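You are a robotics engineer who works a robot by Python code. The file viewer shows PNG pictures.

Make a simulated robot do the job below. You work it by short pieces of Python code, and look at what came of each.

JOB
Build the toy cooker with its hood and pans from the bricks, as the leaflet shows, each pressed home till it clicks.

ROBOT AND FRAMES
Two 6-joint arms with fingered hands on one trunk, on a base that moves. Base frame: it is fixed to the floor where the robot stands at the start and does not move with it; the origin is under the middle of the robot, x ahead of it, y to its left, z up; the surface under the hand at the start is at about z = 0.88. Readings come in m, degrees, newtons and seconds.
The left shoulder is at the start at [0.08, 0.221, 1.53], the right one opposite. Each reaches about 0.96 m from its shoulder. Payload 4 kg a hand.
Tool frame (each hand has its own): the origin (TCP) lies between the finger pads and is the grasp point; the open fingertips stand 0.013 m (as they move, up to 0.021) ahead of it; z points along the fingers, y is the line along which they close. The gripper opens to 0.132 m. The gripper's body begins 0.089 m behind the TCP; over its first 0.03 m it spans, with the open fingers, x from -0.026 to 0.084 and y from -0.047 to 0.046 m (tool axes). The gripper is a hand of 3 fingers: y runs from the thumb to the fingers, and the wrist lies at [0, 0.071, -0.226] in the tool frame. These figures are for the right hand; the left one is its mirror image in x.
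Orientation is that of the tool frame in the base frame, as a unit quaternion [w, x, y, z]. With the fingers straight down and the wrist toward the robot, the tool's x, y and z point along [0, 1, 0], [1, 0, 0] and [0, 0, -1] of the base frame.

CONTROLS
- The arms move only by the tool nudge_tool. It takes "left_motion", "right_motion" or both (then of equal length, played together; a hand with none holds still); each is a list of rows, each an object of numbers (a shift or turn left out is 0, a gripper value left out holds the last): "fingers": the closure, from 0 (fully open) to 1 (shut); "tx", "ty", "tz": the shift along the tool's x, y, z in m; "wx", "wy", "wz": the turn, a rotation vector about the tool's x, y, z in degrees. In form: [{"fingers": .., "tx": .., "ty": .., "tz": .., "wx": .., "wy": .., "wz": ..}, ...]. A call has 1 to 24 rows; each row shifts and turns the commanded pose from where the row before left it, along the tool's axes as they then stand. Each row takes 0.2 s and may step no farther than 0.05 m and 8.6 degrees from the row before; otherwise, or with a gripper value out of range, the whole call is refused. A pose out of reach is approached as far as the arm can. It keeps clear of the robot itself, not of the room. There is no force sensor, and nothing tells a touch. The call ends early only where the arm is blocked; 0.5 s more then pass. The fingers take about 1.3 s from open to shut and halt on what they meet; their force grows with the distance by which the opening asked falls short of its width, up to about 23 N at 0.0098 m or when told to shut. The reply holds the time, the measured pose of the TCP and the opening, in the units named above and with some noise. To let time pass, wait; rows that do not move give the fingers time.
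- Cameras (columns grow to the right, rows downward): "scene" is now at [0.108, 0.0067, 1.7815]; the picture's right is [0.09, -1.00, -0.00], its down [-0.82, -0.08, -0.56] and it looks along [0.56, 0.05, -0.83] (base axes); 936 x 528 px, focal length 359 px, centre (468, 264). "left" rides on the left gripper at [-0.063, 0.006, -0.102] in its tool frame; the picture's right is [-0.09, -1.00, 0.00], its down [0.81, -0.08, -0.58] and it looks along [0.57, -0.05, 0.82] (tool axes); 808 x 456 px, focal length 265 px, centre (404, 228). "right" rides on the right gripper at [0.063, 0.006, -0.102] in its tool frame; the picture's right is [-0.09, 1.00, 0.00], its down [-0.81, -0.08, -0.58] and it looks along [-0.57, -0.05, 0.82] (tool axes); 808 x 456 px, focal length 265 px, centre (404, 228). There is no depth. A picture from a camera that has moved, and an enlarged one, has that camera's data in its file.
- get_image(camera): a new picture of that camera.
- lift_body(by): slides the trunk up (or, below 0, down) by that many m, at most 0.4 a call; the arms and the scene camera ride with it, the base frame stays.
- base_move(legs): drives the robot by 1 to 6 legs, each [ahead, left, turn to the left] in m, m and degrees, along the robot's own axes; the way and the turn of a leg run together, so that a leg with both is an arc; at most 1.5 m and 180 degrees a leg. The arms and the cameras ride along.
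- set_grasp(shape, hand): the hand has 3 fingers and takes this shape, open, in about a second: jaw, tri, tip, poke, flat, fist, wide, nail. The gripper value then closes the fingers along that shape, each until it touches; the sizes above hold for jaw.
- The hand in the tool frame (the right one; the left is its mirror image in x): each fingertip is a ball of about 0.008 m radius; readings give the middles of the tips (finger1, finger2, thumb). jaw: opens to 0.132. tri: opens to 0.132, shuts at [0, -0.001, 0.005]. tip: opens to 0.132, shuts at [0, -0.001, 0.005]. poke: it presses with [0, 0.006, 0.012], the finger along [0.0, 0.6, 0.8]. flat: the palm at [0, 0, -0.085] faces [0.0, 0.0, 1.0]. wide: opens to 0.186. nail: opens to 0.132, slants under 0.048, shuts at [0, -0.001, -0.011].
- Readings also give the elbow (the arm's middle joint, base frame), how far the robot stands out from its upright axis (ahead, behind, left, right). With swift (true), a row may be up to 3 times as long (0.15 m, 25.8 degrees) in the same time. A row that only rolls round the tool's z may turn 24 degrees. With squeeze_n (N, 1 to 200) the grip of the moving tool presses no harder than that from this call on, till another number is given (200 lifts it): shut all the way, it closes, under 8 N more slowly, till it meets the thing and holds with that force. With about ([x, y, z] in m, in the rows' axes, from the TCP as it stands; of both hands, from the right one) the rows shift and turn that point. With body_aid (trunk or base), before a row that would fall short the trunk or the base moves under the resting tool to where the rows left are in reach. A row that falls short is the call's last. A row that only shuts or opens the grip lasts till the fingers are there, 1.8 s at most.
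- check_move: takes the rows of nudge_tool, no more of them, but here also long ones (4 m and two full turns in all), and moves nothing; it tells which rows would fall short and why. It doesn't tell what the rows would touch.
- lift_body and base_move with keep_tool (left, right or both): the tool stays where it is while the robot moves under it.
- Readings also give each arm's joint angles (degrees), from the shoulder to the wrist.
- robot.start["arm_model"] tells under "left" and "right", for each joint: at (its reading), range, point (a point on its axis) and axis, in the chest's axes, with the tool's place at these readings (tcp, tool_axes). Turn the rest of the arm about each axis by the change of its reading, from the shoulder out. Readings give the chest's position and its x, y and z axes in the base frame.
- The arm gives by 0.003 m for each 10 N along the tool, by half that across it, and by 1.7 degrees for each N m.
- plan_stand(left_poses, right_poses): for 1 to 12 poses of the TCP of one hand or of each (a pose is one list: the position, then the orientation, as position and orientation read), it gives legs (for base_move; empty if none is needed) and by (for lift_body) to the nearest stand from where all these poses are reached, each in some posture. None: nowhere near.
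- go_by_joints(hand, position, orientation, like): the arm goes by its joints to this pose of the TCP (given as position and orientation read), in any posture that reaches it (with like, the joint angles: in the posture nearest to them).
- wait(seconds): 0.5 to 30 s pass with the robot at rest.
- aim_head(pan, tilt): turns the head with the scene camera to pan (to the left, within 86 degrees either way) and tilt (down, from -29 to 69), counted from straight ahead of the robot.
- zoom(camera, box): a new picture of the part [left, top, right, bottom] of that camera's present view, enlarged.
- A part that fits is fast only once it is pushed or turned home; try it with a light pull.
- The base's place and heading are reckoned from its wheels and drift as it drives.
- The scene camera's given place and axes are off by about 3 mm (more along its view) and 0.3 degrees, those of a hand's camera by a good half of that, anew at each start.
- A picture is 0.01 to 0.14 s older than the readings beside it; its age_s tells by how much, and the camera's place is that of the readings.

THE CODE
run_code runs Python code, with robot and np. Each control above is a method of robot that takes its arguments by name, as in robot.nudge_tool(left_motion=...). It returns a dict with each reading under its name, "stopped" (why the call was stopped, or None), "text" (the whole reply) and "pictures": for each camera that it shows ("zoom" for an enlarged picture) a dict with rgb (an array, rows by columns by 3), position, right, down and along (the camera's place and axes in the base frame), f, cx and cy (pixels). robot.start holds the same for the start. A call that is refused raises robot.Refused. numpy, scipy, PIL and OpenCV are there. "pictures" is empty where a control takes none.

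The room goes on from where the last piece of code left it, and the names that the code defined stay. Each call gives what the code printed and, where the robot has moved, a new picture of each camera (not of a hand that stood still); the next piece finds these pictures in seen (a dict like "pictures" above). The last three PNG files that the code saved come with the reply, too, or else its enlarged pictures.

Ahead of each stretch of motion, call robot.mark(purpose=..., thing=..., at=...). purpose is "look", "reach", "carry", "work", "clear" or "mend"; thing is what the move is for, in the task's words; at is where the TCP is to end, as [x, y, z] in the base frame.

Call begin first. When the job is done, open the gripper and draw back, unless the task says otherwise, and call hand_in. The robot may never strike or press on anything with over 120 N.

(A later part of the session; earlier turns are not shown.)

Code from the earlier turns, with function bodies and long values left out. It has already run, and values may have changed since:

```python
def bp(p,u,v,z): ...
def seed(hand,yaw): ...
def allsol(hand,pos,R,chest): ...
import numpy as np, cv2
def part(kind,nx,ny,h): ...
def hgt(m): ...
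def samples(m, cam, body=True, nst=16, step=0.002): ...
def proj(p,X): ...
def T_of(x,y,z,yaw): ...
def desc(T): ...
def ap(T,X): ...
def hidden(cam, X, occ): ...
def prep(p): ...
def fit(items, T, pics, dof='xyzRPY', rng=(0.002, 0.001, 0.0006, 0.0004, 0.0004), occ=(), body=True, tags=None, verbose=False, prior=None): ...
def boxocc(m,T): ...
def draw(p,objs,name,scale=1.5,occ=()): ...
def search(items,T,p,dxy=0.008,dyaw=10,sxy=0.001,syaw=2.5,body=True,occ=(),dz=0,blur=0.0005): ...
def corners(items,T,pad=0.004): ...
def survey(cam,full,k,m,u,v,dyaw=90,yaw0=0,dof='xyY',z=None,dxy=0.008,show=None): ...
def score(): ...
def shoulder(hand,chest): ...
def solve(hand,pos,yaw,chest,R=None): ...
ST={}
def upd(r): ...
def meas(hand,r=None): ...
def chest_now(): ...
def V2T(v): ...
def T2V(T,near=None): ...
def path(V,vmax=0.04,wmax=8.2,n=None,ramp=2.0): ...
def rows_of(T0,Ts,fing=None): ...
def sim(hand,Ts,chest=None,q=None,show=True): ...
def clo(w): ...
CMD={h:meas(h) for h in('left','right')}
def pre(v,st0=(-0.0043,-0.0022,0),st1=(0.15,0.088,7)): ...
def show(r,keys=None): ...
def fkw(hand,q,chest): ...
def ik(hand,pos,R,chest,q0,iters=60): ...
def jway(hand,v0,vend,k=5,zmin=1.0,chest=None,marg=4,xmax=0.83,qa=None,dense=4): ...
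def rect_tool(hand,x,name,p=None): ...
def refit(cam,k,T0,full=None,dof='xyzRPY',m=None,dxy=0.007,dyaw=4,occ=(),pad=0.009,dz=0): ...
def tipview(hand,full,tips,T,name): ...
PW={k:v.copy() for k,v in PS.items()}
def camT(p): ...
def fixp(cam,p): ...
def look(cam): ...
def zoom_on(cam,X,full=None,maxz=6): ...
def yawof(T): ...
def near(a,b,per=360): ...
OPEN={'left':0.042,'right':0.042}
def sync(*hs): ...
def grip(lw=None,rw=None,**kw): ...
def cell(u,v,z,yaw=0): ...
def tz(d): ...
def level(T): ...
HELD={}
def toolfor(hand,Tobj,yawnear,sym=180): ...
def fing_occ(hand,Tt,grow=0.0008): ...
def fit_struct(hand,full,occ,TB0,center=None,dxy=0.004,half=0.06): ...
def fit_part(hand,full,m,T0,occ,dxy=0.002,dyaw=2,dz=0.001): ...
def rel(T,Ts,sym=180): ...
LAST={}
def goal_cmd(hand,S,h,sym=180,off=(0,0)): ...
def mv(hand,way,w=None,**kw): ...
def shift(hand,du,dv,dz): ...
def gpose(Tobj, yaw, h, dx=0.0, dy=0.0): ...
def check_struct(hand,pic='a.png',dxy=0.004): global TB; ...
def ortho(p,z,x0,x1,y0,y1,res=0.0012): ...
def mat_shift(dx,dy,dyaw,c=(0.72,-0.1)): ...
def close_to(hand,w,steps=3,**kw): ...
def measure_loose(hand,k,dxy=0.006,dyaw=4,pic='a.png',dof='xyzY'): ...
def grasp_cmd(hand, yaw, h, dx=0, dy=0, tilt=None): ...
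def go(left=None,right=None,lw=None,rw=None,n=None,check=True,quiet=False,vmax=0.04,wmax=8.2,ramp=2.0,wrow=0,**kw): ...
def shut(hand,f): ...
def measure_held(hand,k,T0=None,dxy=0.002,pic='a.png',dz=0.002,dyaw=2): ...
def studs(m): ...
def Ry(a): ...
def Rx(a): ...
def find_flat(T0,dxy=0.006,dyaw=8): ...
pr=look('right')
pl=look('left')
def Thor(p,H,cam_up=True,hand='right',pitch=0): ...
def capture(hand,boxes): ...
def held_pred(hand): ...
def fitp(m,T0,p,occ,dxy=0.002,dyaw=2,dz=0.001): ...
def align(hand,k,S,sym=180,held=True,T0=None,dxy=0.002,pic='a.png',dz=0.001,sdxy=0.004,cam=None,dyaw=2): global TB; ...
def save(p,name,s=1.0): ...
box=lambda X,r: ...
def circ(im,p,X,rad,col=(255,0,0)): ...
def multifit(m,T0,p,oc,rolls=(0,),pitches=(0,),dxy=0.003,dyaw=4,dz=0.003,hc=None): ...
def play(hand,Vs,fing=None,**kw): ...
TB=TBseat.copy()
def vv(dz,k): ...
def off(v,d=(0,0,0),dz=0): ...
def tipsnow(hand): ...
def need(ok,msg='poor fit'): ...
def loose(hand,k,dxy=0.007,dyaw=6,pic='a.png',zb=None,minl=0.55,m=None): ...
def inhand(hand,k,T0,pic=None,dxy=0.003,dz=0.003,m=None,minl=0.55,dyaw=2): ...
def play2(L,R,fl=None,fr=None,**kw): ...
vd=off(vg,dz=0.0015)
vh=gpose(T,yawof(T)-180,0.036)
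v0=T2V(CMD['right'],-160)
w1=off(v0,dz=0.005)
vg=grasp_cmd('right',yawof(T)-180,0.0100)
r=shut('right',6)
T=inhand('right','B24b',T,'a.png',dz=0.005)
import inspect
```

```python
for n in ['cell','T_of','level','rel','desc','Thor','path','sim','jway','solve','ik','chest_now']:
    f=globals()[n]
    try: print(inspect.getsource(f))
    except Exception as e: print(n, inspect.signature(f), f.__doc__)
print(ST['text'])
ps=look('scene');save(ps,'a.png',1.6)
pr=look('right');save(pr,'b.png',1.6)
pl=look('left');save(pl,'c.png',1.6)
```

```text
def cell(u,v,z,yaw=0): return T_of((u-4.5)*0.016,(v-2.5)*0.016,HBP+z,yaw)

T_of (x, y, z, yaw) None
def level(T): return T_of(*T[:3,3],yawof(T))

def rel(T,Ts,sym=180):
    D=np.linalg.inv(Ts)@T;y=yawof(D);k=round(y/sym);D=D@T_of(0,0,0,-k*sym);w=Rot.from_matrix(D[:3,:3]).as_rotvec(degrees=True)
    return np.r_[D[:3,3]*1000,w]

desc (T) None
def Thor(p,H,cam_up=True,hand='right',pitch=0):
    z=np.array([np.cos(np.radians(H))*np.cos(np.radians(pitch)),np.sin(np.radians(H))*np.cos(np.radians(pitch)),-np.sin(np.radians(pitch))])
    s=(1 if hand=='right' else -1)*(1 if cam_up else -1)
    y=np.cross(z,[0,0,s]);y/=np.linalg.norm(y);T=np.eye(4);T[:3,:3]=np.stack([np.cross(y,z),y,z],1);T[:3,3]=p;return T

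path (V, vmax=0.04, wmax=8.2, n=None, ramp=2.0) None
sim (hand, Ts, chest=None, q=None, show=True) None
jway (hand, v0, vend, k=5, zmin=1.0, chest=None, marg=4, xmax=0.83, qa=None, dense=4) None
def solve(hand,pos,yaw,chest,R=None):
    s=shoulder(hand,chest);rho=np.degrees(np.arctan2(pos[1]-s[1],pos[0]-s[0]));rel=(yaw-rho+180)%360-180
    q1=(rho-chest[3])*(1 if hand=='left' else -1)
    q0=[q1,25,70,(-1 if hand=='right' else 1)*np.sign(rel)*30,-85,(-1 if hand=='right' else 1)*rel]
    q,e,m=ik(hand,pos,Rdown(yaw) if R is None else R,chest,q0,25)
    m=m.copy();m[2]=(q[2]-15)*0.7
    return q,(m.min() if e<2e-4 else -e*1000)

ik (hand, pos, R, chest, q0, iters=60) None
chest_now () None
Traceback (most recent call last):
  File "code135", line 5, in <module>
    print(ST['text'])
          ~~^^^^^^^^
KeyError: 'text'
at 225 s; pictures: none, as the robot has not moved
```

```python
print(ST)
ps=look('scene');save(ps,'a.png',1.6)
pr=look('right');save(pr,'b.png',1.6)
pl=look('left');save(pl,'c.png',1.6)
```

```text
{'stopped': None, 'clock': 225.0, 'left_position': [0.6724, 0.3776, 0.953], 'left_orientation': [0.002, 0.981, -0.196, 0.001], 'left_grip_width': 0.0436, 'left_shape': 'nail', 'left_fingertips': [[-0.0113, 0.0297, -0.0105], [0.0125, 0.0301, -0.011], [-0.0001, -0.0312, -0.0115]], 'left_joint angles': [-7.4, 9.1, 0.0, 102.6, -36.5, -93.4, -120.0], 'left_elbow': [0.313, 0.3172, 1.0914], 'right_position': [0.8717, -0.1107, 0.9148], 'right_orientation': [0.004, 0.981, 0.196, -0.002], 'right_grip_width': 0.0556, 'right_shape': 'jaw', 'right_fingertips': [[0.0121, 0.0286, 0.0059], [-0.0118, 0.0279, 0.0065], [0.0002, -0.0455, 0.0036]], 'right_joint angles': [11.5, 47.0, 0.0, 35.5, 35.0, -101.0, 63.8], 'right_elbow': [0.5622, -0.1437, 1.2249], 'trunk travel left (down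, up)': [-0.708, 0.132], 'robot x, y, heading': [0.1602, 0.0862, 6.6], 'stands out': [0.775, 0.29, 0.303, 0.405], 'chest position': [0.1636, 0.0893, 1.4539], 'chest axes': [[0.9932, 0.1167, -0.0024], [-0.1167, 0.9932, 0.0004], [0.0025, -0.0001, 1.0]], 'head pan, tilt': [5.2, 55.7], 'arm_model': {'left': {'at': [0.0, 36.6, 0.0, 56.79, 0.0, -104.58, 0.0], 'range': [[-107.0, 107.0], [-66.0, 124.0], [0.0, 0.0], [2.0, 147.0], [-164.0, 164.0], [-115.0, 115.0], [-172.0, 172.0]], 'point': [[0.0737, 0.2207, 0.1041], [0.0741, 0.2207, 0.0005], [0.1415, 0.2207, -0.0896], [0.3292, 0.2207, -0.277], [0.4408, 0.2207, -0.308], [0.6729, 0.2207, -0.2933], [0.6596, 0.2207, -0.362]], 'axis': [[-0.0039, -0.0001, 1.0], [0.0, -1.0, -0.0001], [0.0, 0.0, 0.0], [0.0, -1.0, -0.0001], [-0.998, 0.0, -0.063], [0.0, -1.0, -0.0002], [0.1903, -0.0002, 0.9817]], 'slides': [False, False, False, False, False, False, False], 'tcp': [0.7206, 0.2207, -0.5249], 'tool_axes': [[0.0, 1.0, 0.0002], [0.8744, -0.0001, 0.4852], [0.4852, 0.0001, -0.8744]]}, 'right': {'at': [-3.11, 52.64, 0.0, 23.45, 2.22, -115.91, 3.36], 'range': [[-107.0, 107.0], [-66.0, 124.0], [0.0, 0.0], [2.0, 147.0], [-164.0, 164.0], [-115.0, 115.0], [-172.0, 172.0]], 'point': [[0.0737, -0.221, 0.104], [0.0741, -0.221, 0.0004], [0.1636, -0.2161, -0.0675], [0.3955, -0.2035, -0.1958], [0.4927, -0.1983, -0.2585], [0.7183, -0.186, -0.3136], [0.6736, -0.186, -0.3675]], 'axis': [[0.0039, 0.0001, -1.0], [0.0543, -0.9985, 0.0001], [0.0, 0.0, 0.0], [0.0543, -0.9985, 0.0001], [0.9702, 0.0527, -0.2367], [0.0451, -0.9983, -0.0375], [-0.6382, 0.0001, -0.7699]], 'slides': [False, False, False, False, False, False, False], 'tcp': [0.6489, -0.186, -0.5396], 'tool_axes': [[0.0, 1.0, 0.0001], [1.0, 0.0, 0.006], [0.006, 0.0001, -1.0]]}}, "left joints allow a turn about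 the tool's z of": [50.0, -30.0], "right joints allow a turn about the tool's z of": [100.0, -10.0]}
at 225 s; pictures: a.png, b.png, c.png
```

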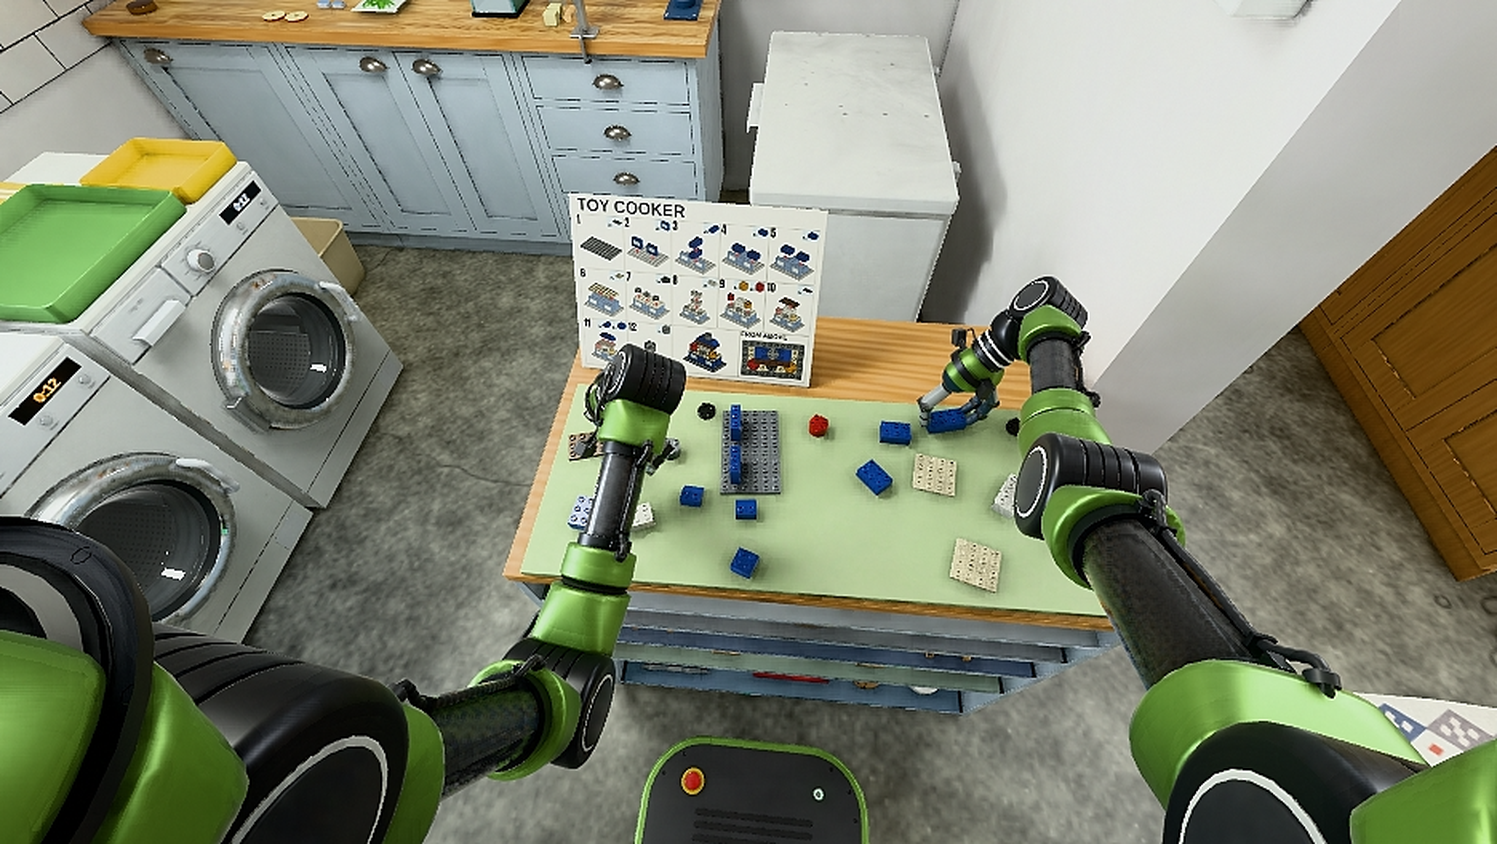

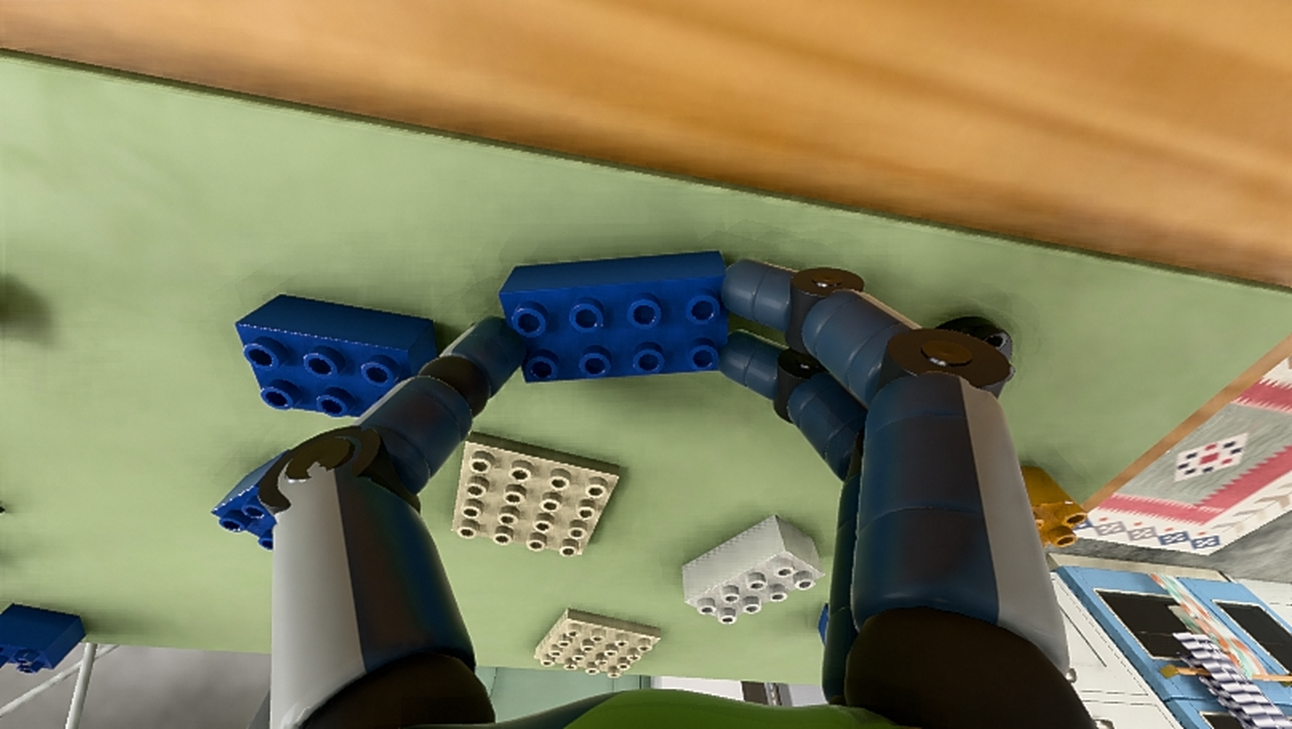

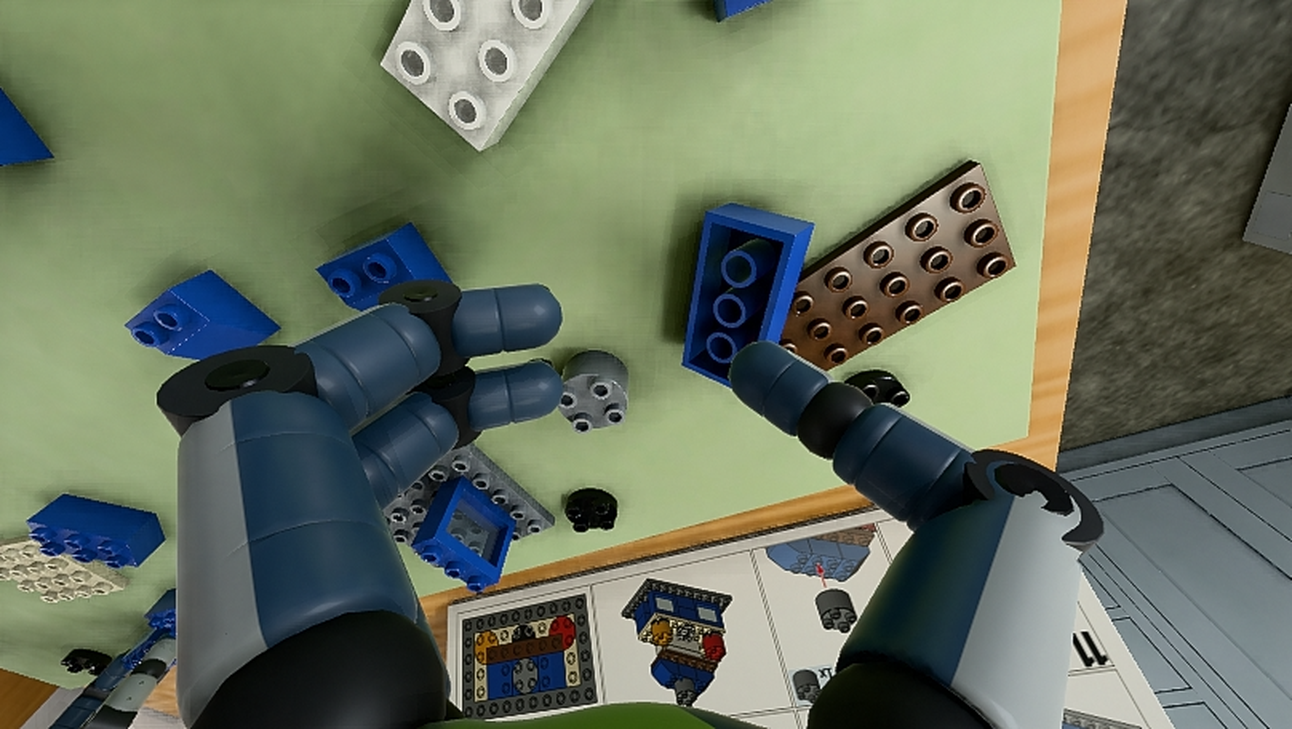

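```python
T0=T_of(0.869,-0.103,0.8912,112.4)
T=inhand('right','B24b',T0,pic='a.png',dxy=0.006,dz=0.002,dyaw=6,minl=0.3)
rect_tool('right',0.012,'b.png');rect_tool('right',0.0,'c.png')
```

```text
 world xyz 0.8682 -0.1015 0.8907 yaw 111.82 pitch -0.01 roll 0.61 | tool xyz 0.0003 -0.0085 0.0235 yaw -89.23 pitch 0.36 roll -179.67 inl 0.90 [[12.1, 28.6, 5.9], [-11.8, 27.9, 6.5], [0.2, -45.5, 3.6]]
at 225 s; pictures: a.png, b.png, c.png
```

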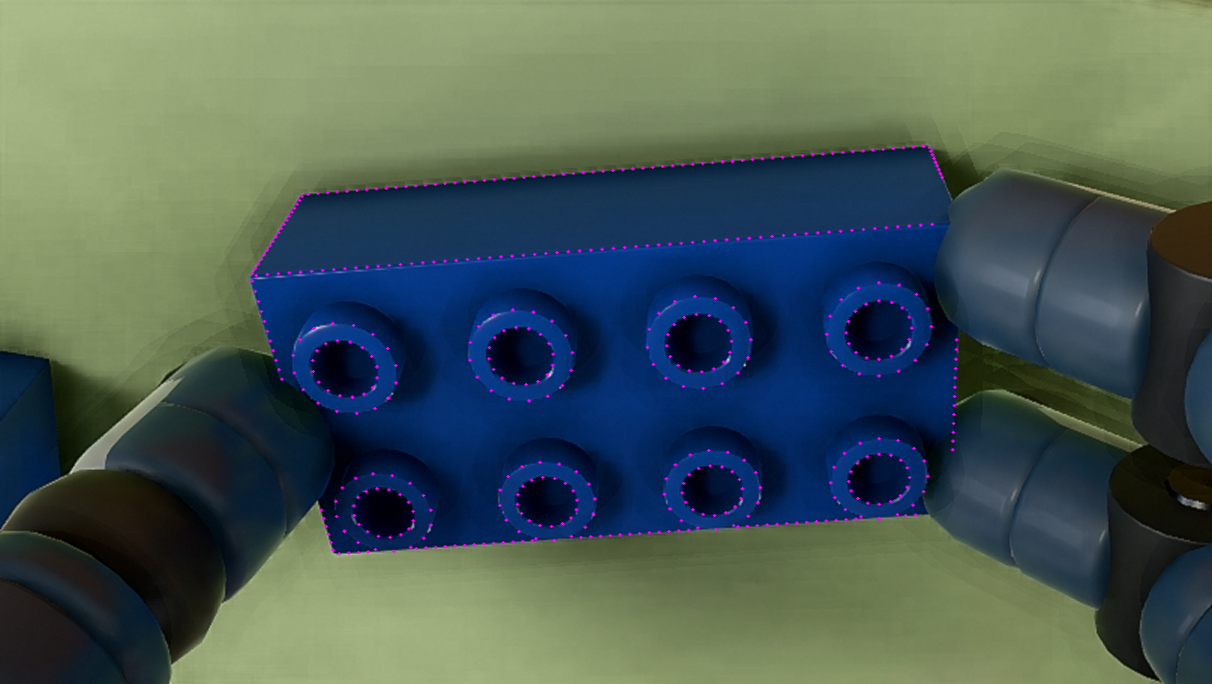

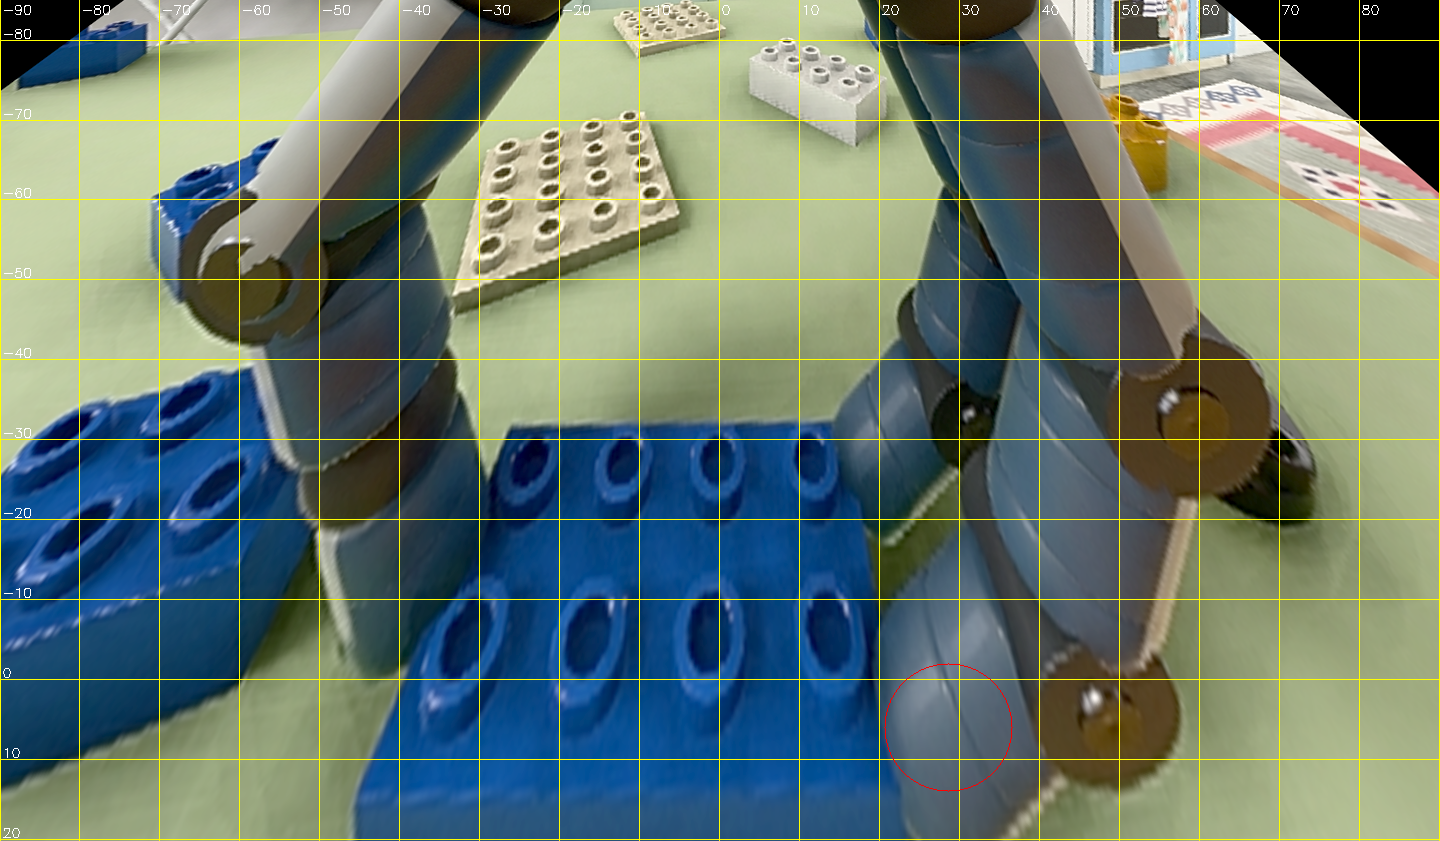

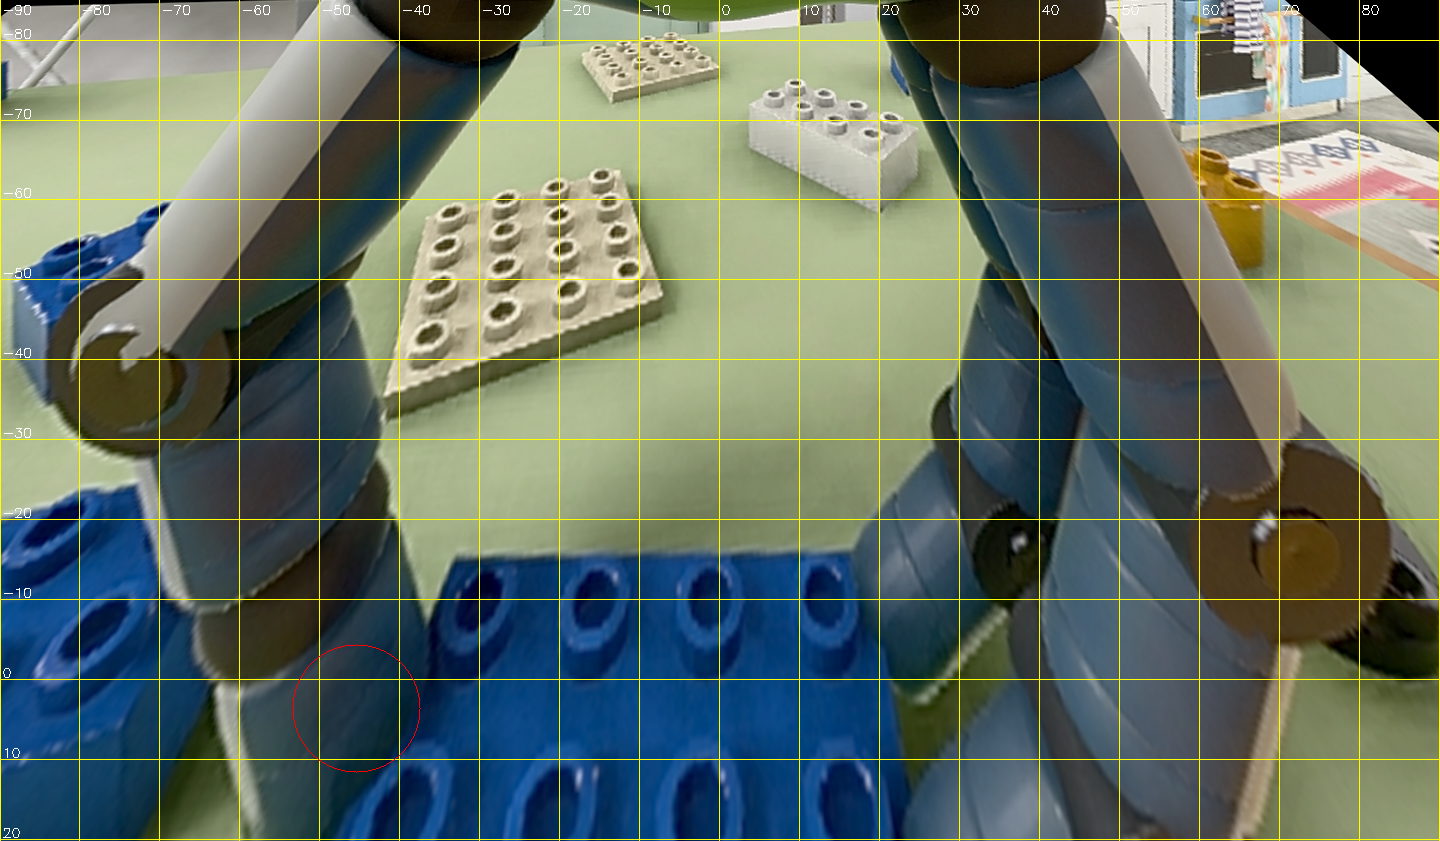

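```python
robot.mark(purpose='mend',thing='blue 2x4 brick',at=[0.872,-0.110,0.912])
r=upd(robot.nudge_tool(right_motion=[{'fingers':1.0}],squeeze_n=2));print(r['text'][:1500])
print(((meas('right')-CMD['right'])[:3,3]*1000).round(1),tipsnow('right'))
T=inhand('right','B24b',T,pic='a.png',dxy=0.004,dz=0.002,dyaw=4,minl=0.3)
```

```text
clock: 225.8
left_position: [0.6727, 0.3776, 0.9529]
left_orientation: [0.002, 0.981, -0.196, 0.001]
left_grip_width: 0.0436
left_shape: nail
left_fingertips: [[-0.0113, 0.0297, -0.0105], [0.0125, 0.0301, -0.011], [-0.0001, -0.0312, -0.0115]]
left_joint angles: [-7.4, 9.1, 0.0, 102.5, -36.5, -93.4, -120.0]
left_elbow: [0.313, 0.3172, 1.0914]
right_position: [0.8716, -0.1106, 0.9147]
right_orientation: [0.004, 0.98, 0.197, -0.003]
right_grip_width: 0.0531
right_shape: jaw
right_fingertips: [[0.0122, 0.0226, 0.0057], [-0.0119, 0.0209, 0.0062], [0.0006, -0.0519, 0.0038]]
right_joint angles: [11.5, 47.0, 0.0, 35.4, 35.1, -101.0, 63.8]
right_elbow: [0.5654, -0.1456, 1.2265]
right joints allow a turn about the tool's z of: [100.0, -10.0]
trunk travel left (down, up): [-0.708, 0.132]
robot x, y, heading: [0.1602, 0.0862, 6.6]
stands out: [0.775, 0.29, 0.303, 0.405]
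chest position: [0.1638, 0.0893, 1.4539]
chest axes: [[0.9932, 0.1167, -0.0025], [-0.1167, 0.9932, 0.0004], [0.0026, -0.0001, 1.0]]
head pan, tilt: [5.2, 55.7]
[-0.6 -1.   3.4] [[12.2, 22.6, 5.7], [-11.9, 20.9, 6.2], [0.6, -51.9, 3.8]]
 world xyz 0.8668 -0.0971 0.8908 yaw 111.05 pitch 0.22 roll 0.40 | tool xyz 0.0007 -0.0131 0.0233 yaw -88.46 pitch 0.07 roll -179.91 inl 0.50 [[12.2, 22.6, 5.7], [-11.9, 20.9, 6.2], [0.6, -51.9, 3.8]]
at 226 s; pictures: scene, a.png
```

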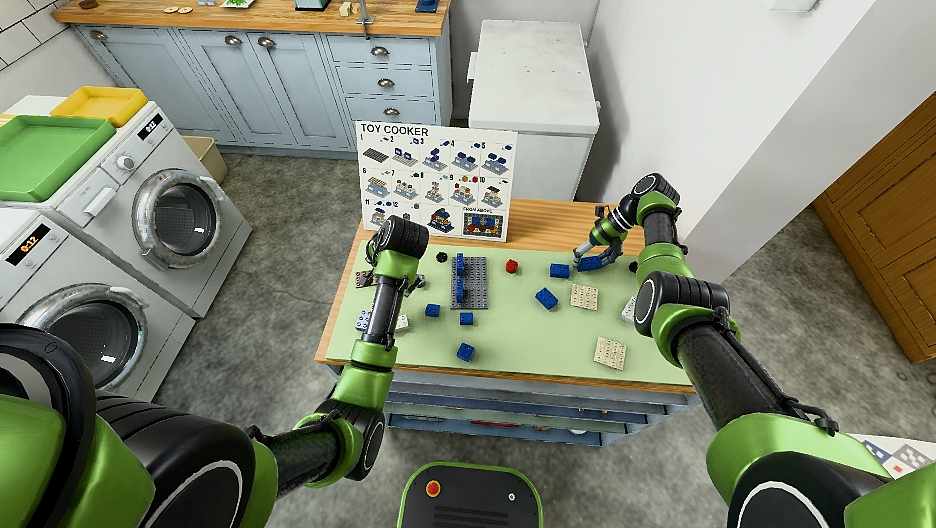

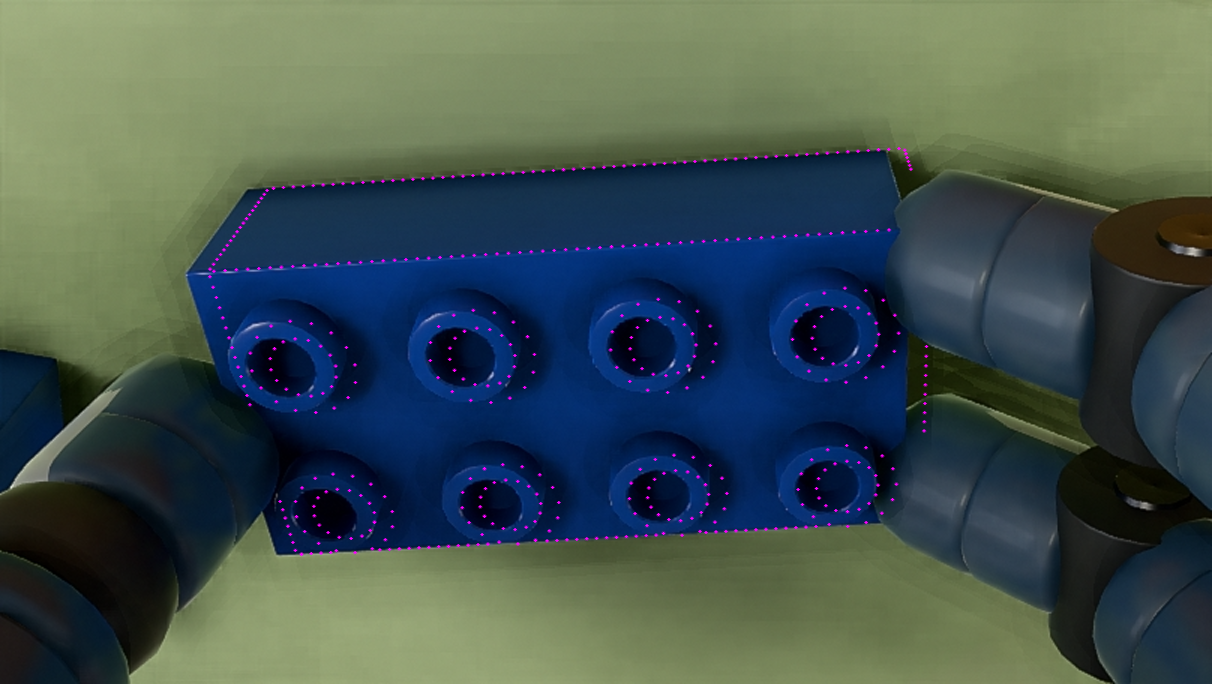

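```python
robot.mark(purpose='mend',thing='blue 2x4 brick',at=[0.872,-0.110,0.925])
v=T2V(CMD['right'])
r=play('right',[off(v,dz=0.0035),off(v,dz=0.004),off(v,dz=0.006)],fing=[clo(0.066),None,clo(0.090)],squeeze_n=6);OPEN['right']=0.09
print(tipsnow('right'),r['right_position'],r['chest position'])
PW['B24b']=T_of(0.866,-0.095,0.891,111.8)
T=loose('right','B24b',dxy=0.012,dyaw=10)
```

```text
t 227.0 err mm [-0.6 -0.1  2.1] w 0.0885 None
[[12.2, 53.3, 5.4], [-11.9, 52.2, 4.5], [-0.4, -54.3, 3.8]] [0.8716, -0.1097, 0.9194] [0.1651, 0.091, 1.4539]
  B24b xyz 0.8666 -0.0936 0.8900 yaw 110.55 pitch 0.00 roll 0.00 | tool xyz 0.0025 -0.0167 0.0269 yaw -88.04 pitch 0.13 roll 179.65 inl 0.57
at 227 s; pictures: scene, right, a.png
```

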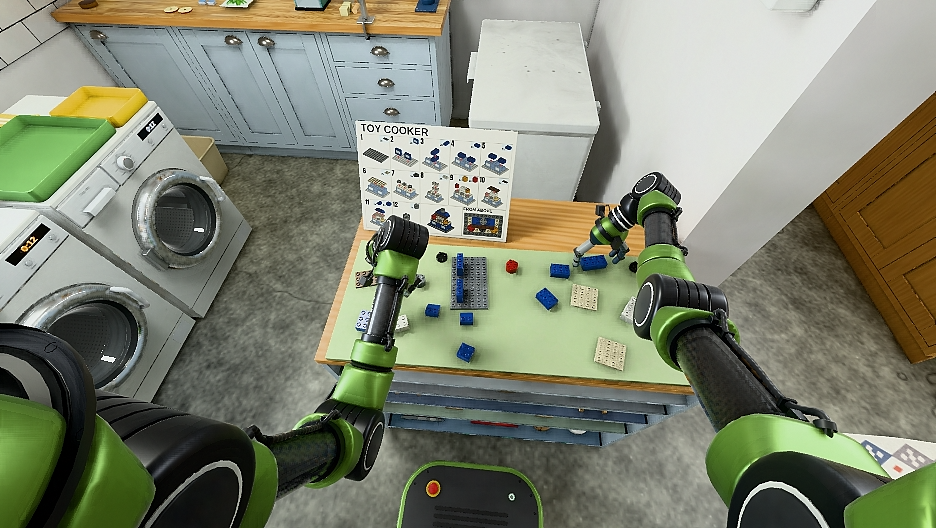

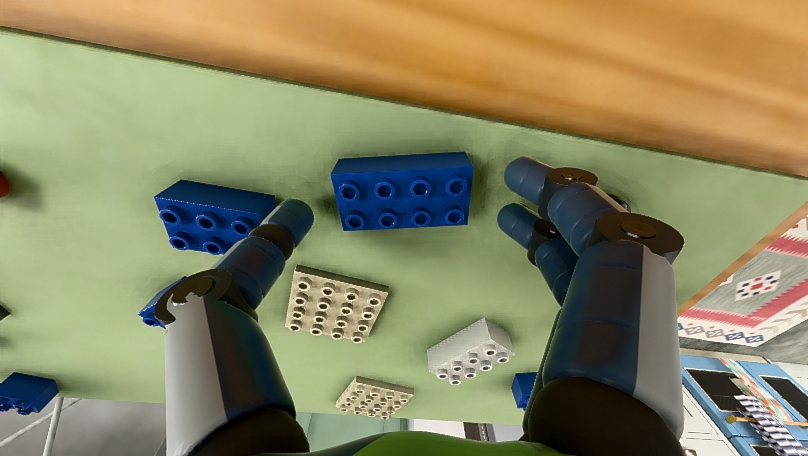

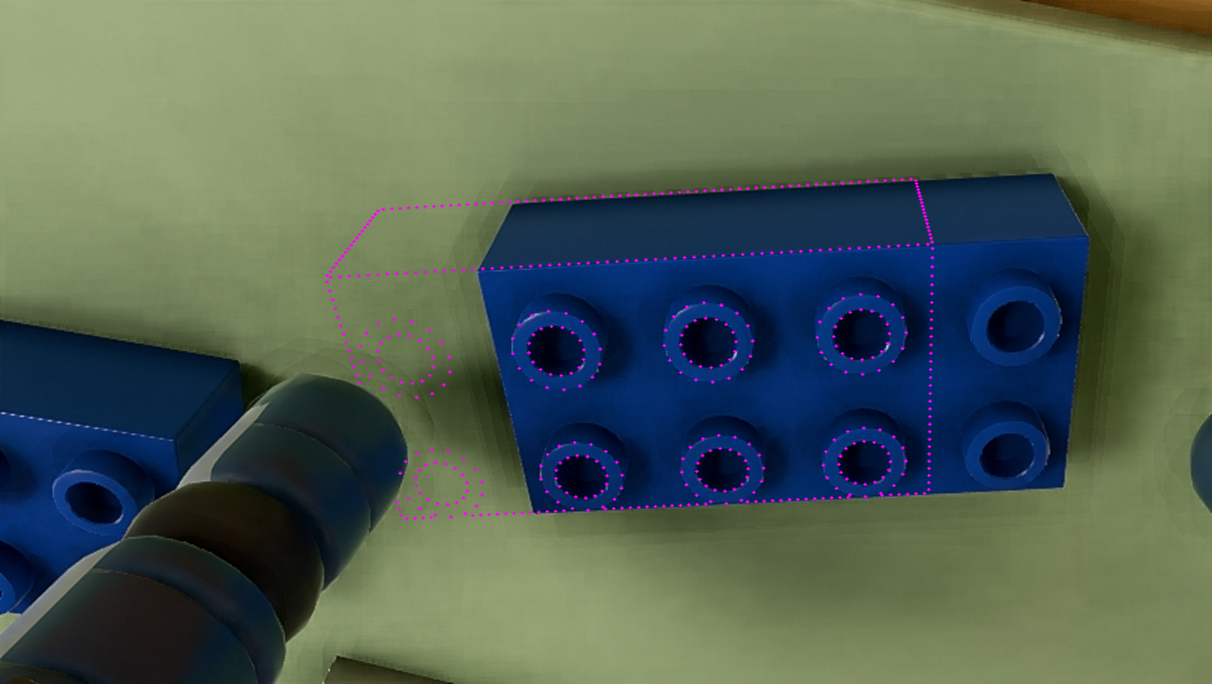

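```python
PW['B24b']=T_of(0.872,-0.1086,0.891,110.6)
T=loose('right','B24b',dxy=0.004,dyaw=4,minl=0.7)
ps=look('scene')
for uv in [(194,316),(252,230),(122,412)]: print('washer floor',bp(ps,*uv,0).round(2))
for uv in [(112,124),(147,103),(60,290)]: print('washer top',bp(ps,*uv,0.85).round(2))
for uv in [(316,360),(362,225)]: print('table',bp(ps,*uv,0.888).round(3))
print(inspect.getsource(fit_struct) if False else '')
ch=chest_now();print(ch)
for dy in (0.30,0.34,0.38,0.42):
    c=np.array(ch,float);c[1]+=dy
    print(dy,[round(solve('right',np.array([0.753,0.20,0.92]),y,c)[1],1) for y in (-168.2,-78.2)],[round(solve('right',np.array([0.69,0.41,0.91]),y,c)[1],1) for y in (-115,-25,155)])
```

```text
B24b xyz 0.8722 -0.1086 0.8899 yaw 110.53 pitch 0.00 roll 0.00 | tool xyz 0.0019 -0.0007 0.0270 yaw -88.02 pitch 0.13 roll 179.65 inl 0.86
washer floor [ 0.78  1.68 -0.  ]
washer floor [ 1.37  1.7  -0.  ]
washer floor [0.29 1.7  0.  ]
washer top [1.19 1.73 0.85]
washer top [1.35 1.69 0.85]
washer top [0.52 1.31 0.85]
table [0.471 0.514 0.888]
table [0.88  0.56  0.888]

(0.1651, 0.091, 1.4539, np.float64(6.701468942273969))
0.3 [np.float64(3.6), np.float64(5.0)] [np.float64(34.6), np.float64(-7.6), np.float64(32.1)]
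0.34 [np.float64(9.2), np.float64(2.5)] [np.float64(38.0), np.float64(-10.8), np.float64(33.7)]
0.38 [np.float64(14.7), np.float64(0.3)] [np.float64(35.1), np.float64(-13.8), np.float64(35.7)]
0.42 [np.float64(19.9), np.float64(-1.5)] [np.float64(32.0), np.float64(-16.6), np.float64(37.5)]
at 227 s; pictures: a.png
```

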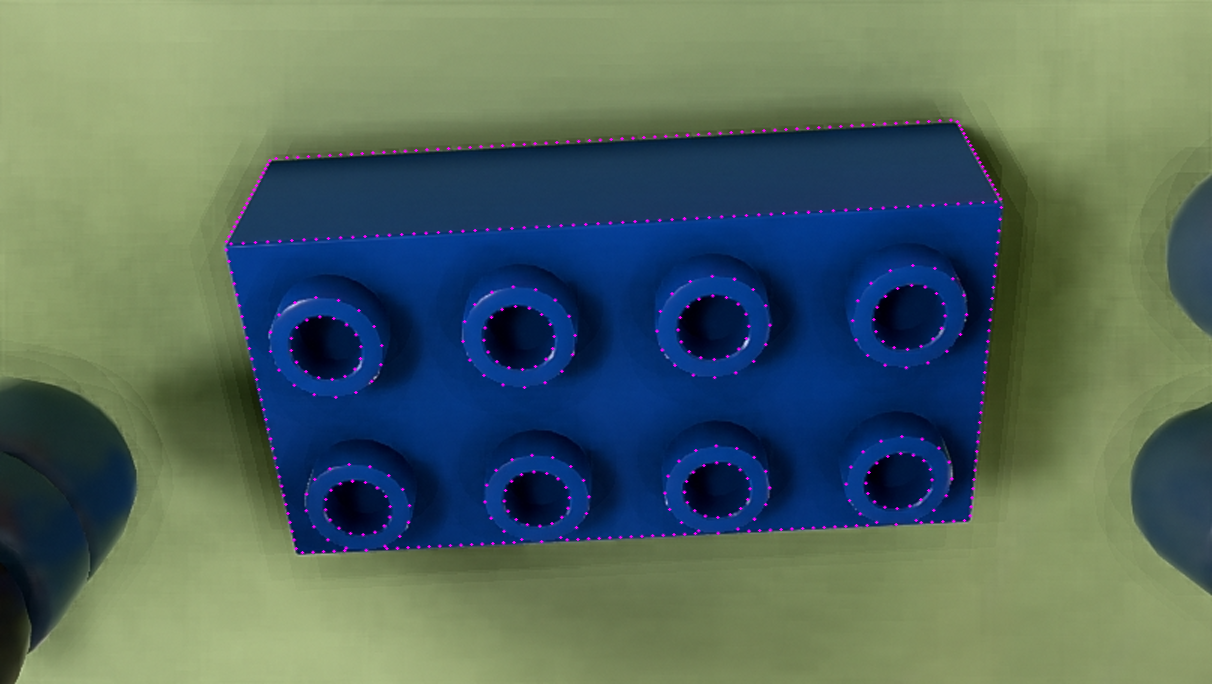

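```python
def state(hand,pr=True):
    r=robot.get_image(camera=hand)
    for k in r:
        if k not in ('pictures','text'): ST[k]=r[k]
    if pr: print(' t',ST['clock'],'err mm',((meas(hand)-CMD[hand])[:3,3]*1000).round(1),'w',ST[hand+'_grip_width'],tipsnow(hand),'chest',ST['chest position'][2])
state('right')
T=PW['B24b'];yw=yawof(T)+90-360
g=gpose(T,yw,0.0105,dx=0.010);print(g)
robot.mark(purpose='reach',thing='blue 2x4 brick',at=g[:3].round(3).tolist())
v=T2V(CMD['right'])
w1=off(v,dz=0.02);w1[3]=v[3]-8
w2=off(g,dz=0.033);w2[3]=yw+25
mv('right',[w1,w2,off(g,dz=0.018)],w=0.044,wrow=5)
state('right')
T=loose('right','B24b',dxy=0.004,dyaw=4,minl=0.6)
```

```text
t 227.0 err mm [-0.6 -0.1  2.1] w 0.0885 [[12.2, 53.3, 5.4], [-11.9, 52.2, 4.5], [-0.4, -54.3, 3.8]] chest 1.4539
[   0.87567788   -0.11798911    0.9072     -159.46903732    0.            0.        ]
 t 230.8 right 13 rows; meas [   0.8747   -0.1177    0.9263 -159.3179    0.0581   -0.3187] err mm [-1.   0.3  1.1] w 0.0448 chest z 1.4549
 t 230.8 err mm [-1.   0.3  1.1] w 0.0448 [[11.9, 30.0, 4.7], [-12.2, 30.1, 4.4], [-0.2, -31.1, 4.5]] chest 1.4549
  B24b xyz 0.8734 -0.1086 0.8906 yaw 110.39 pitch 0.00 roll 0.00 | tool xyz -0.0100 -0.0021 0.0342 yaw -179.87 pitch 0.16 roll -179.60 inl 0.81
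at 231 s; pictures: scene, right, a.png
```

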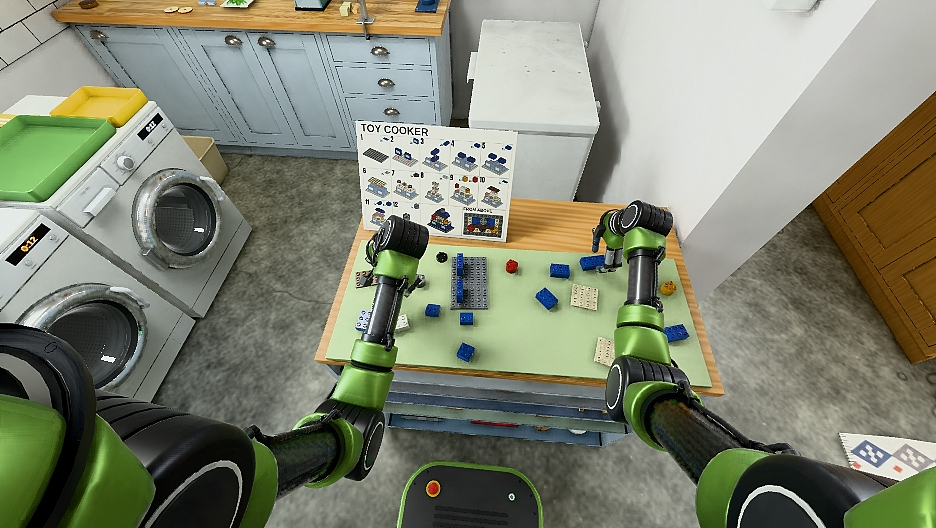

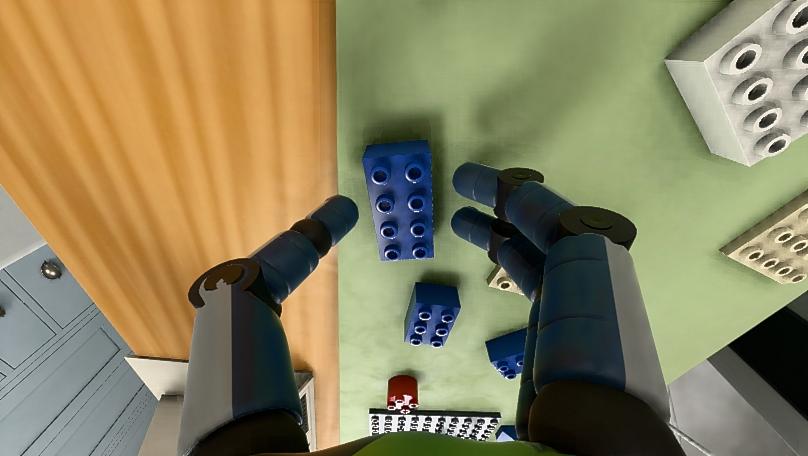

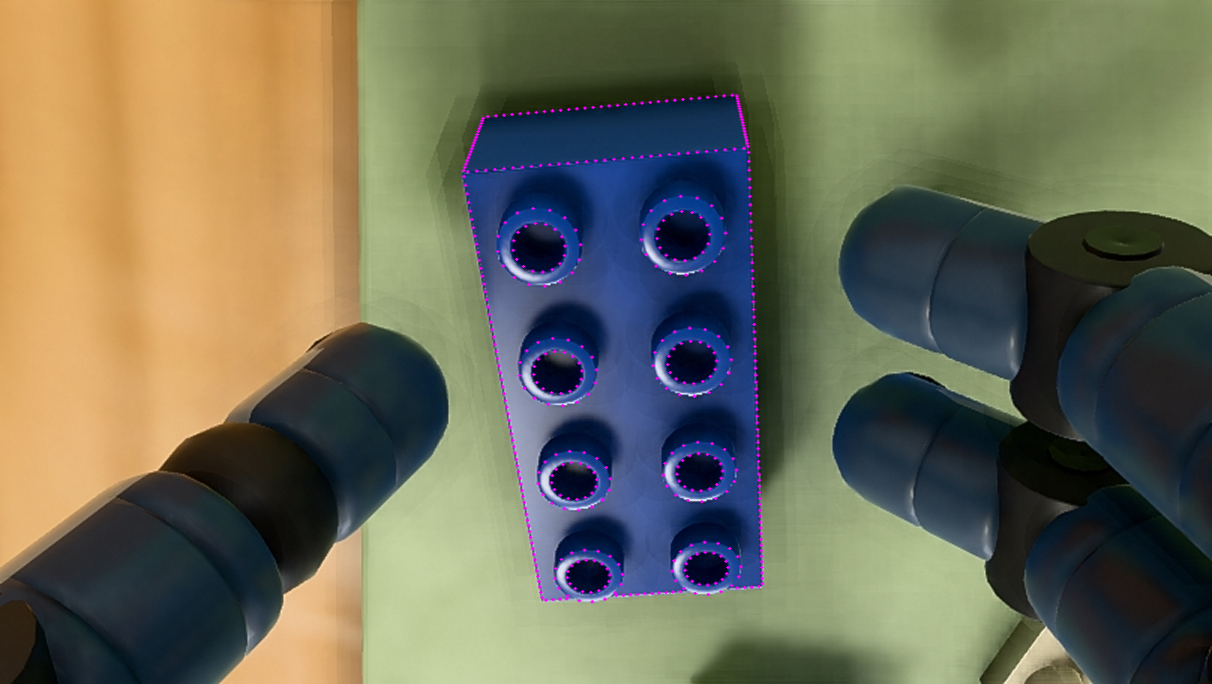

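```python
r=robot.get_image(camera='right');print([k for k in r]);print(r['text'][:600])
p=r['pictures']['right'];print({k:v for k,v in p.items() if k!='rgb'})
print(ap(meas('right'),np.array([[0.063,0.006,-0.102]])))
f=look('right');print(f['tool'],f['position'])
print(meas('right'))
```

```text
['stopped', 'text', 'taken', 'pictures']
taken
{'position': array([ 0.8904, -0.1798,  1.0269]), 'right': array([-0.9646, -0.2638, -0.0056]), 'down': array([-0.2192,  0.7891,  0.5738]), 'along': array([-0.1471,  0.5547, -0.819 ]), 'f': 265.1, 'cx': 404.0, 'cy': 228.0, 'age_s': 0.02}
[[ 0.89076981 -0.17886255  1.02832894]]
[[ 0.3505541  -0.93651217  0.00753549  0.87470278]
 [-0.93653843 -0.35056492 -0.00012211 -0.11870714]
 [ 0.00275603 -0.00701447 -0.9999716   0.92477135]
 [ 0.          0.          0.          1.        ]] [ 0.89151577 -0.1802336   1.02790849]
[[ 0.35318021 -0.93553878  0.00556189  0.8747    ]
 [-0.93555476 -0.35318021  0.00101489 -0.1177    ]
 [ 0.00101489 -0.00556189 -0.99998402  0.9263    ]
 [ 0.          0.          0.          1.        ]]
at 231 s; pictures: none, as the robot has not moved
```

```python
def err(hand):
    print('   settled err mm',((LAST['Tt']-CMD[hand])[:3,3]*1000).round(1))
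vg=grasp_cmd('right',yawof(T)+90-360,0.0105,dx=0.010);print(vg)
play('right',[off(vg,dz=0.008),off(vg,dz=0.002),vg])
T=inhand('right','B24b',PW['B24b'],dxy=0.002,dz=0.001);err('right')
shut('right',6)
T=inhand('right','B24b',T,pic='a.png',dxy=0.005,dz=0.002,minl=0.3);err('right')
```

```text
[   0.8776887    -0.1172571     0.90648798 -159.60267401    0.00692761    0.43175716]
 t 231.7 err mm [-1.2 -0.7 -0.3] w 0.0448 None
 world xyz 0.8742 -0.1067 0.8917 yaw 110.41 pitch -0.21 roll -0.05 | tool xyz -0.0112 -0.0012 0.0157 yaw -179.92 pitch 0.21 roll 179.66 inl 0.80 [[11.9, 30.0, 4.7], [-12.2, 30.1, 4.4], [-0.2, -31.1, 4.5]]
   settled err mm [-0.6 -0.3  1. ]
 t 233.1 w 0.0199 tips [[0.0119, 0.0195, 0.0062], [-0.0114, 0.0205, 0.006], [-0.0007, -0.0203, 0.0055]] gap 0.0233 None
 world xyz 0.8721 -0.1082 0.8916 yaw 109.49 pitch -0.20 roll -0.15 | tool xyz -0.0109 -0.0003 0.0197 yaw -179.50 pitch 0.28 roll 179.67 inl 0.79 [[11.9, 19.5, 6.2], [-11.4, 20.5, 6.0], [-0.7, -20.3, 5.5]]
   settled err mm [-2.  -1.2  4.9]
at 233 s; pictures: scene, right, a.png
```

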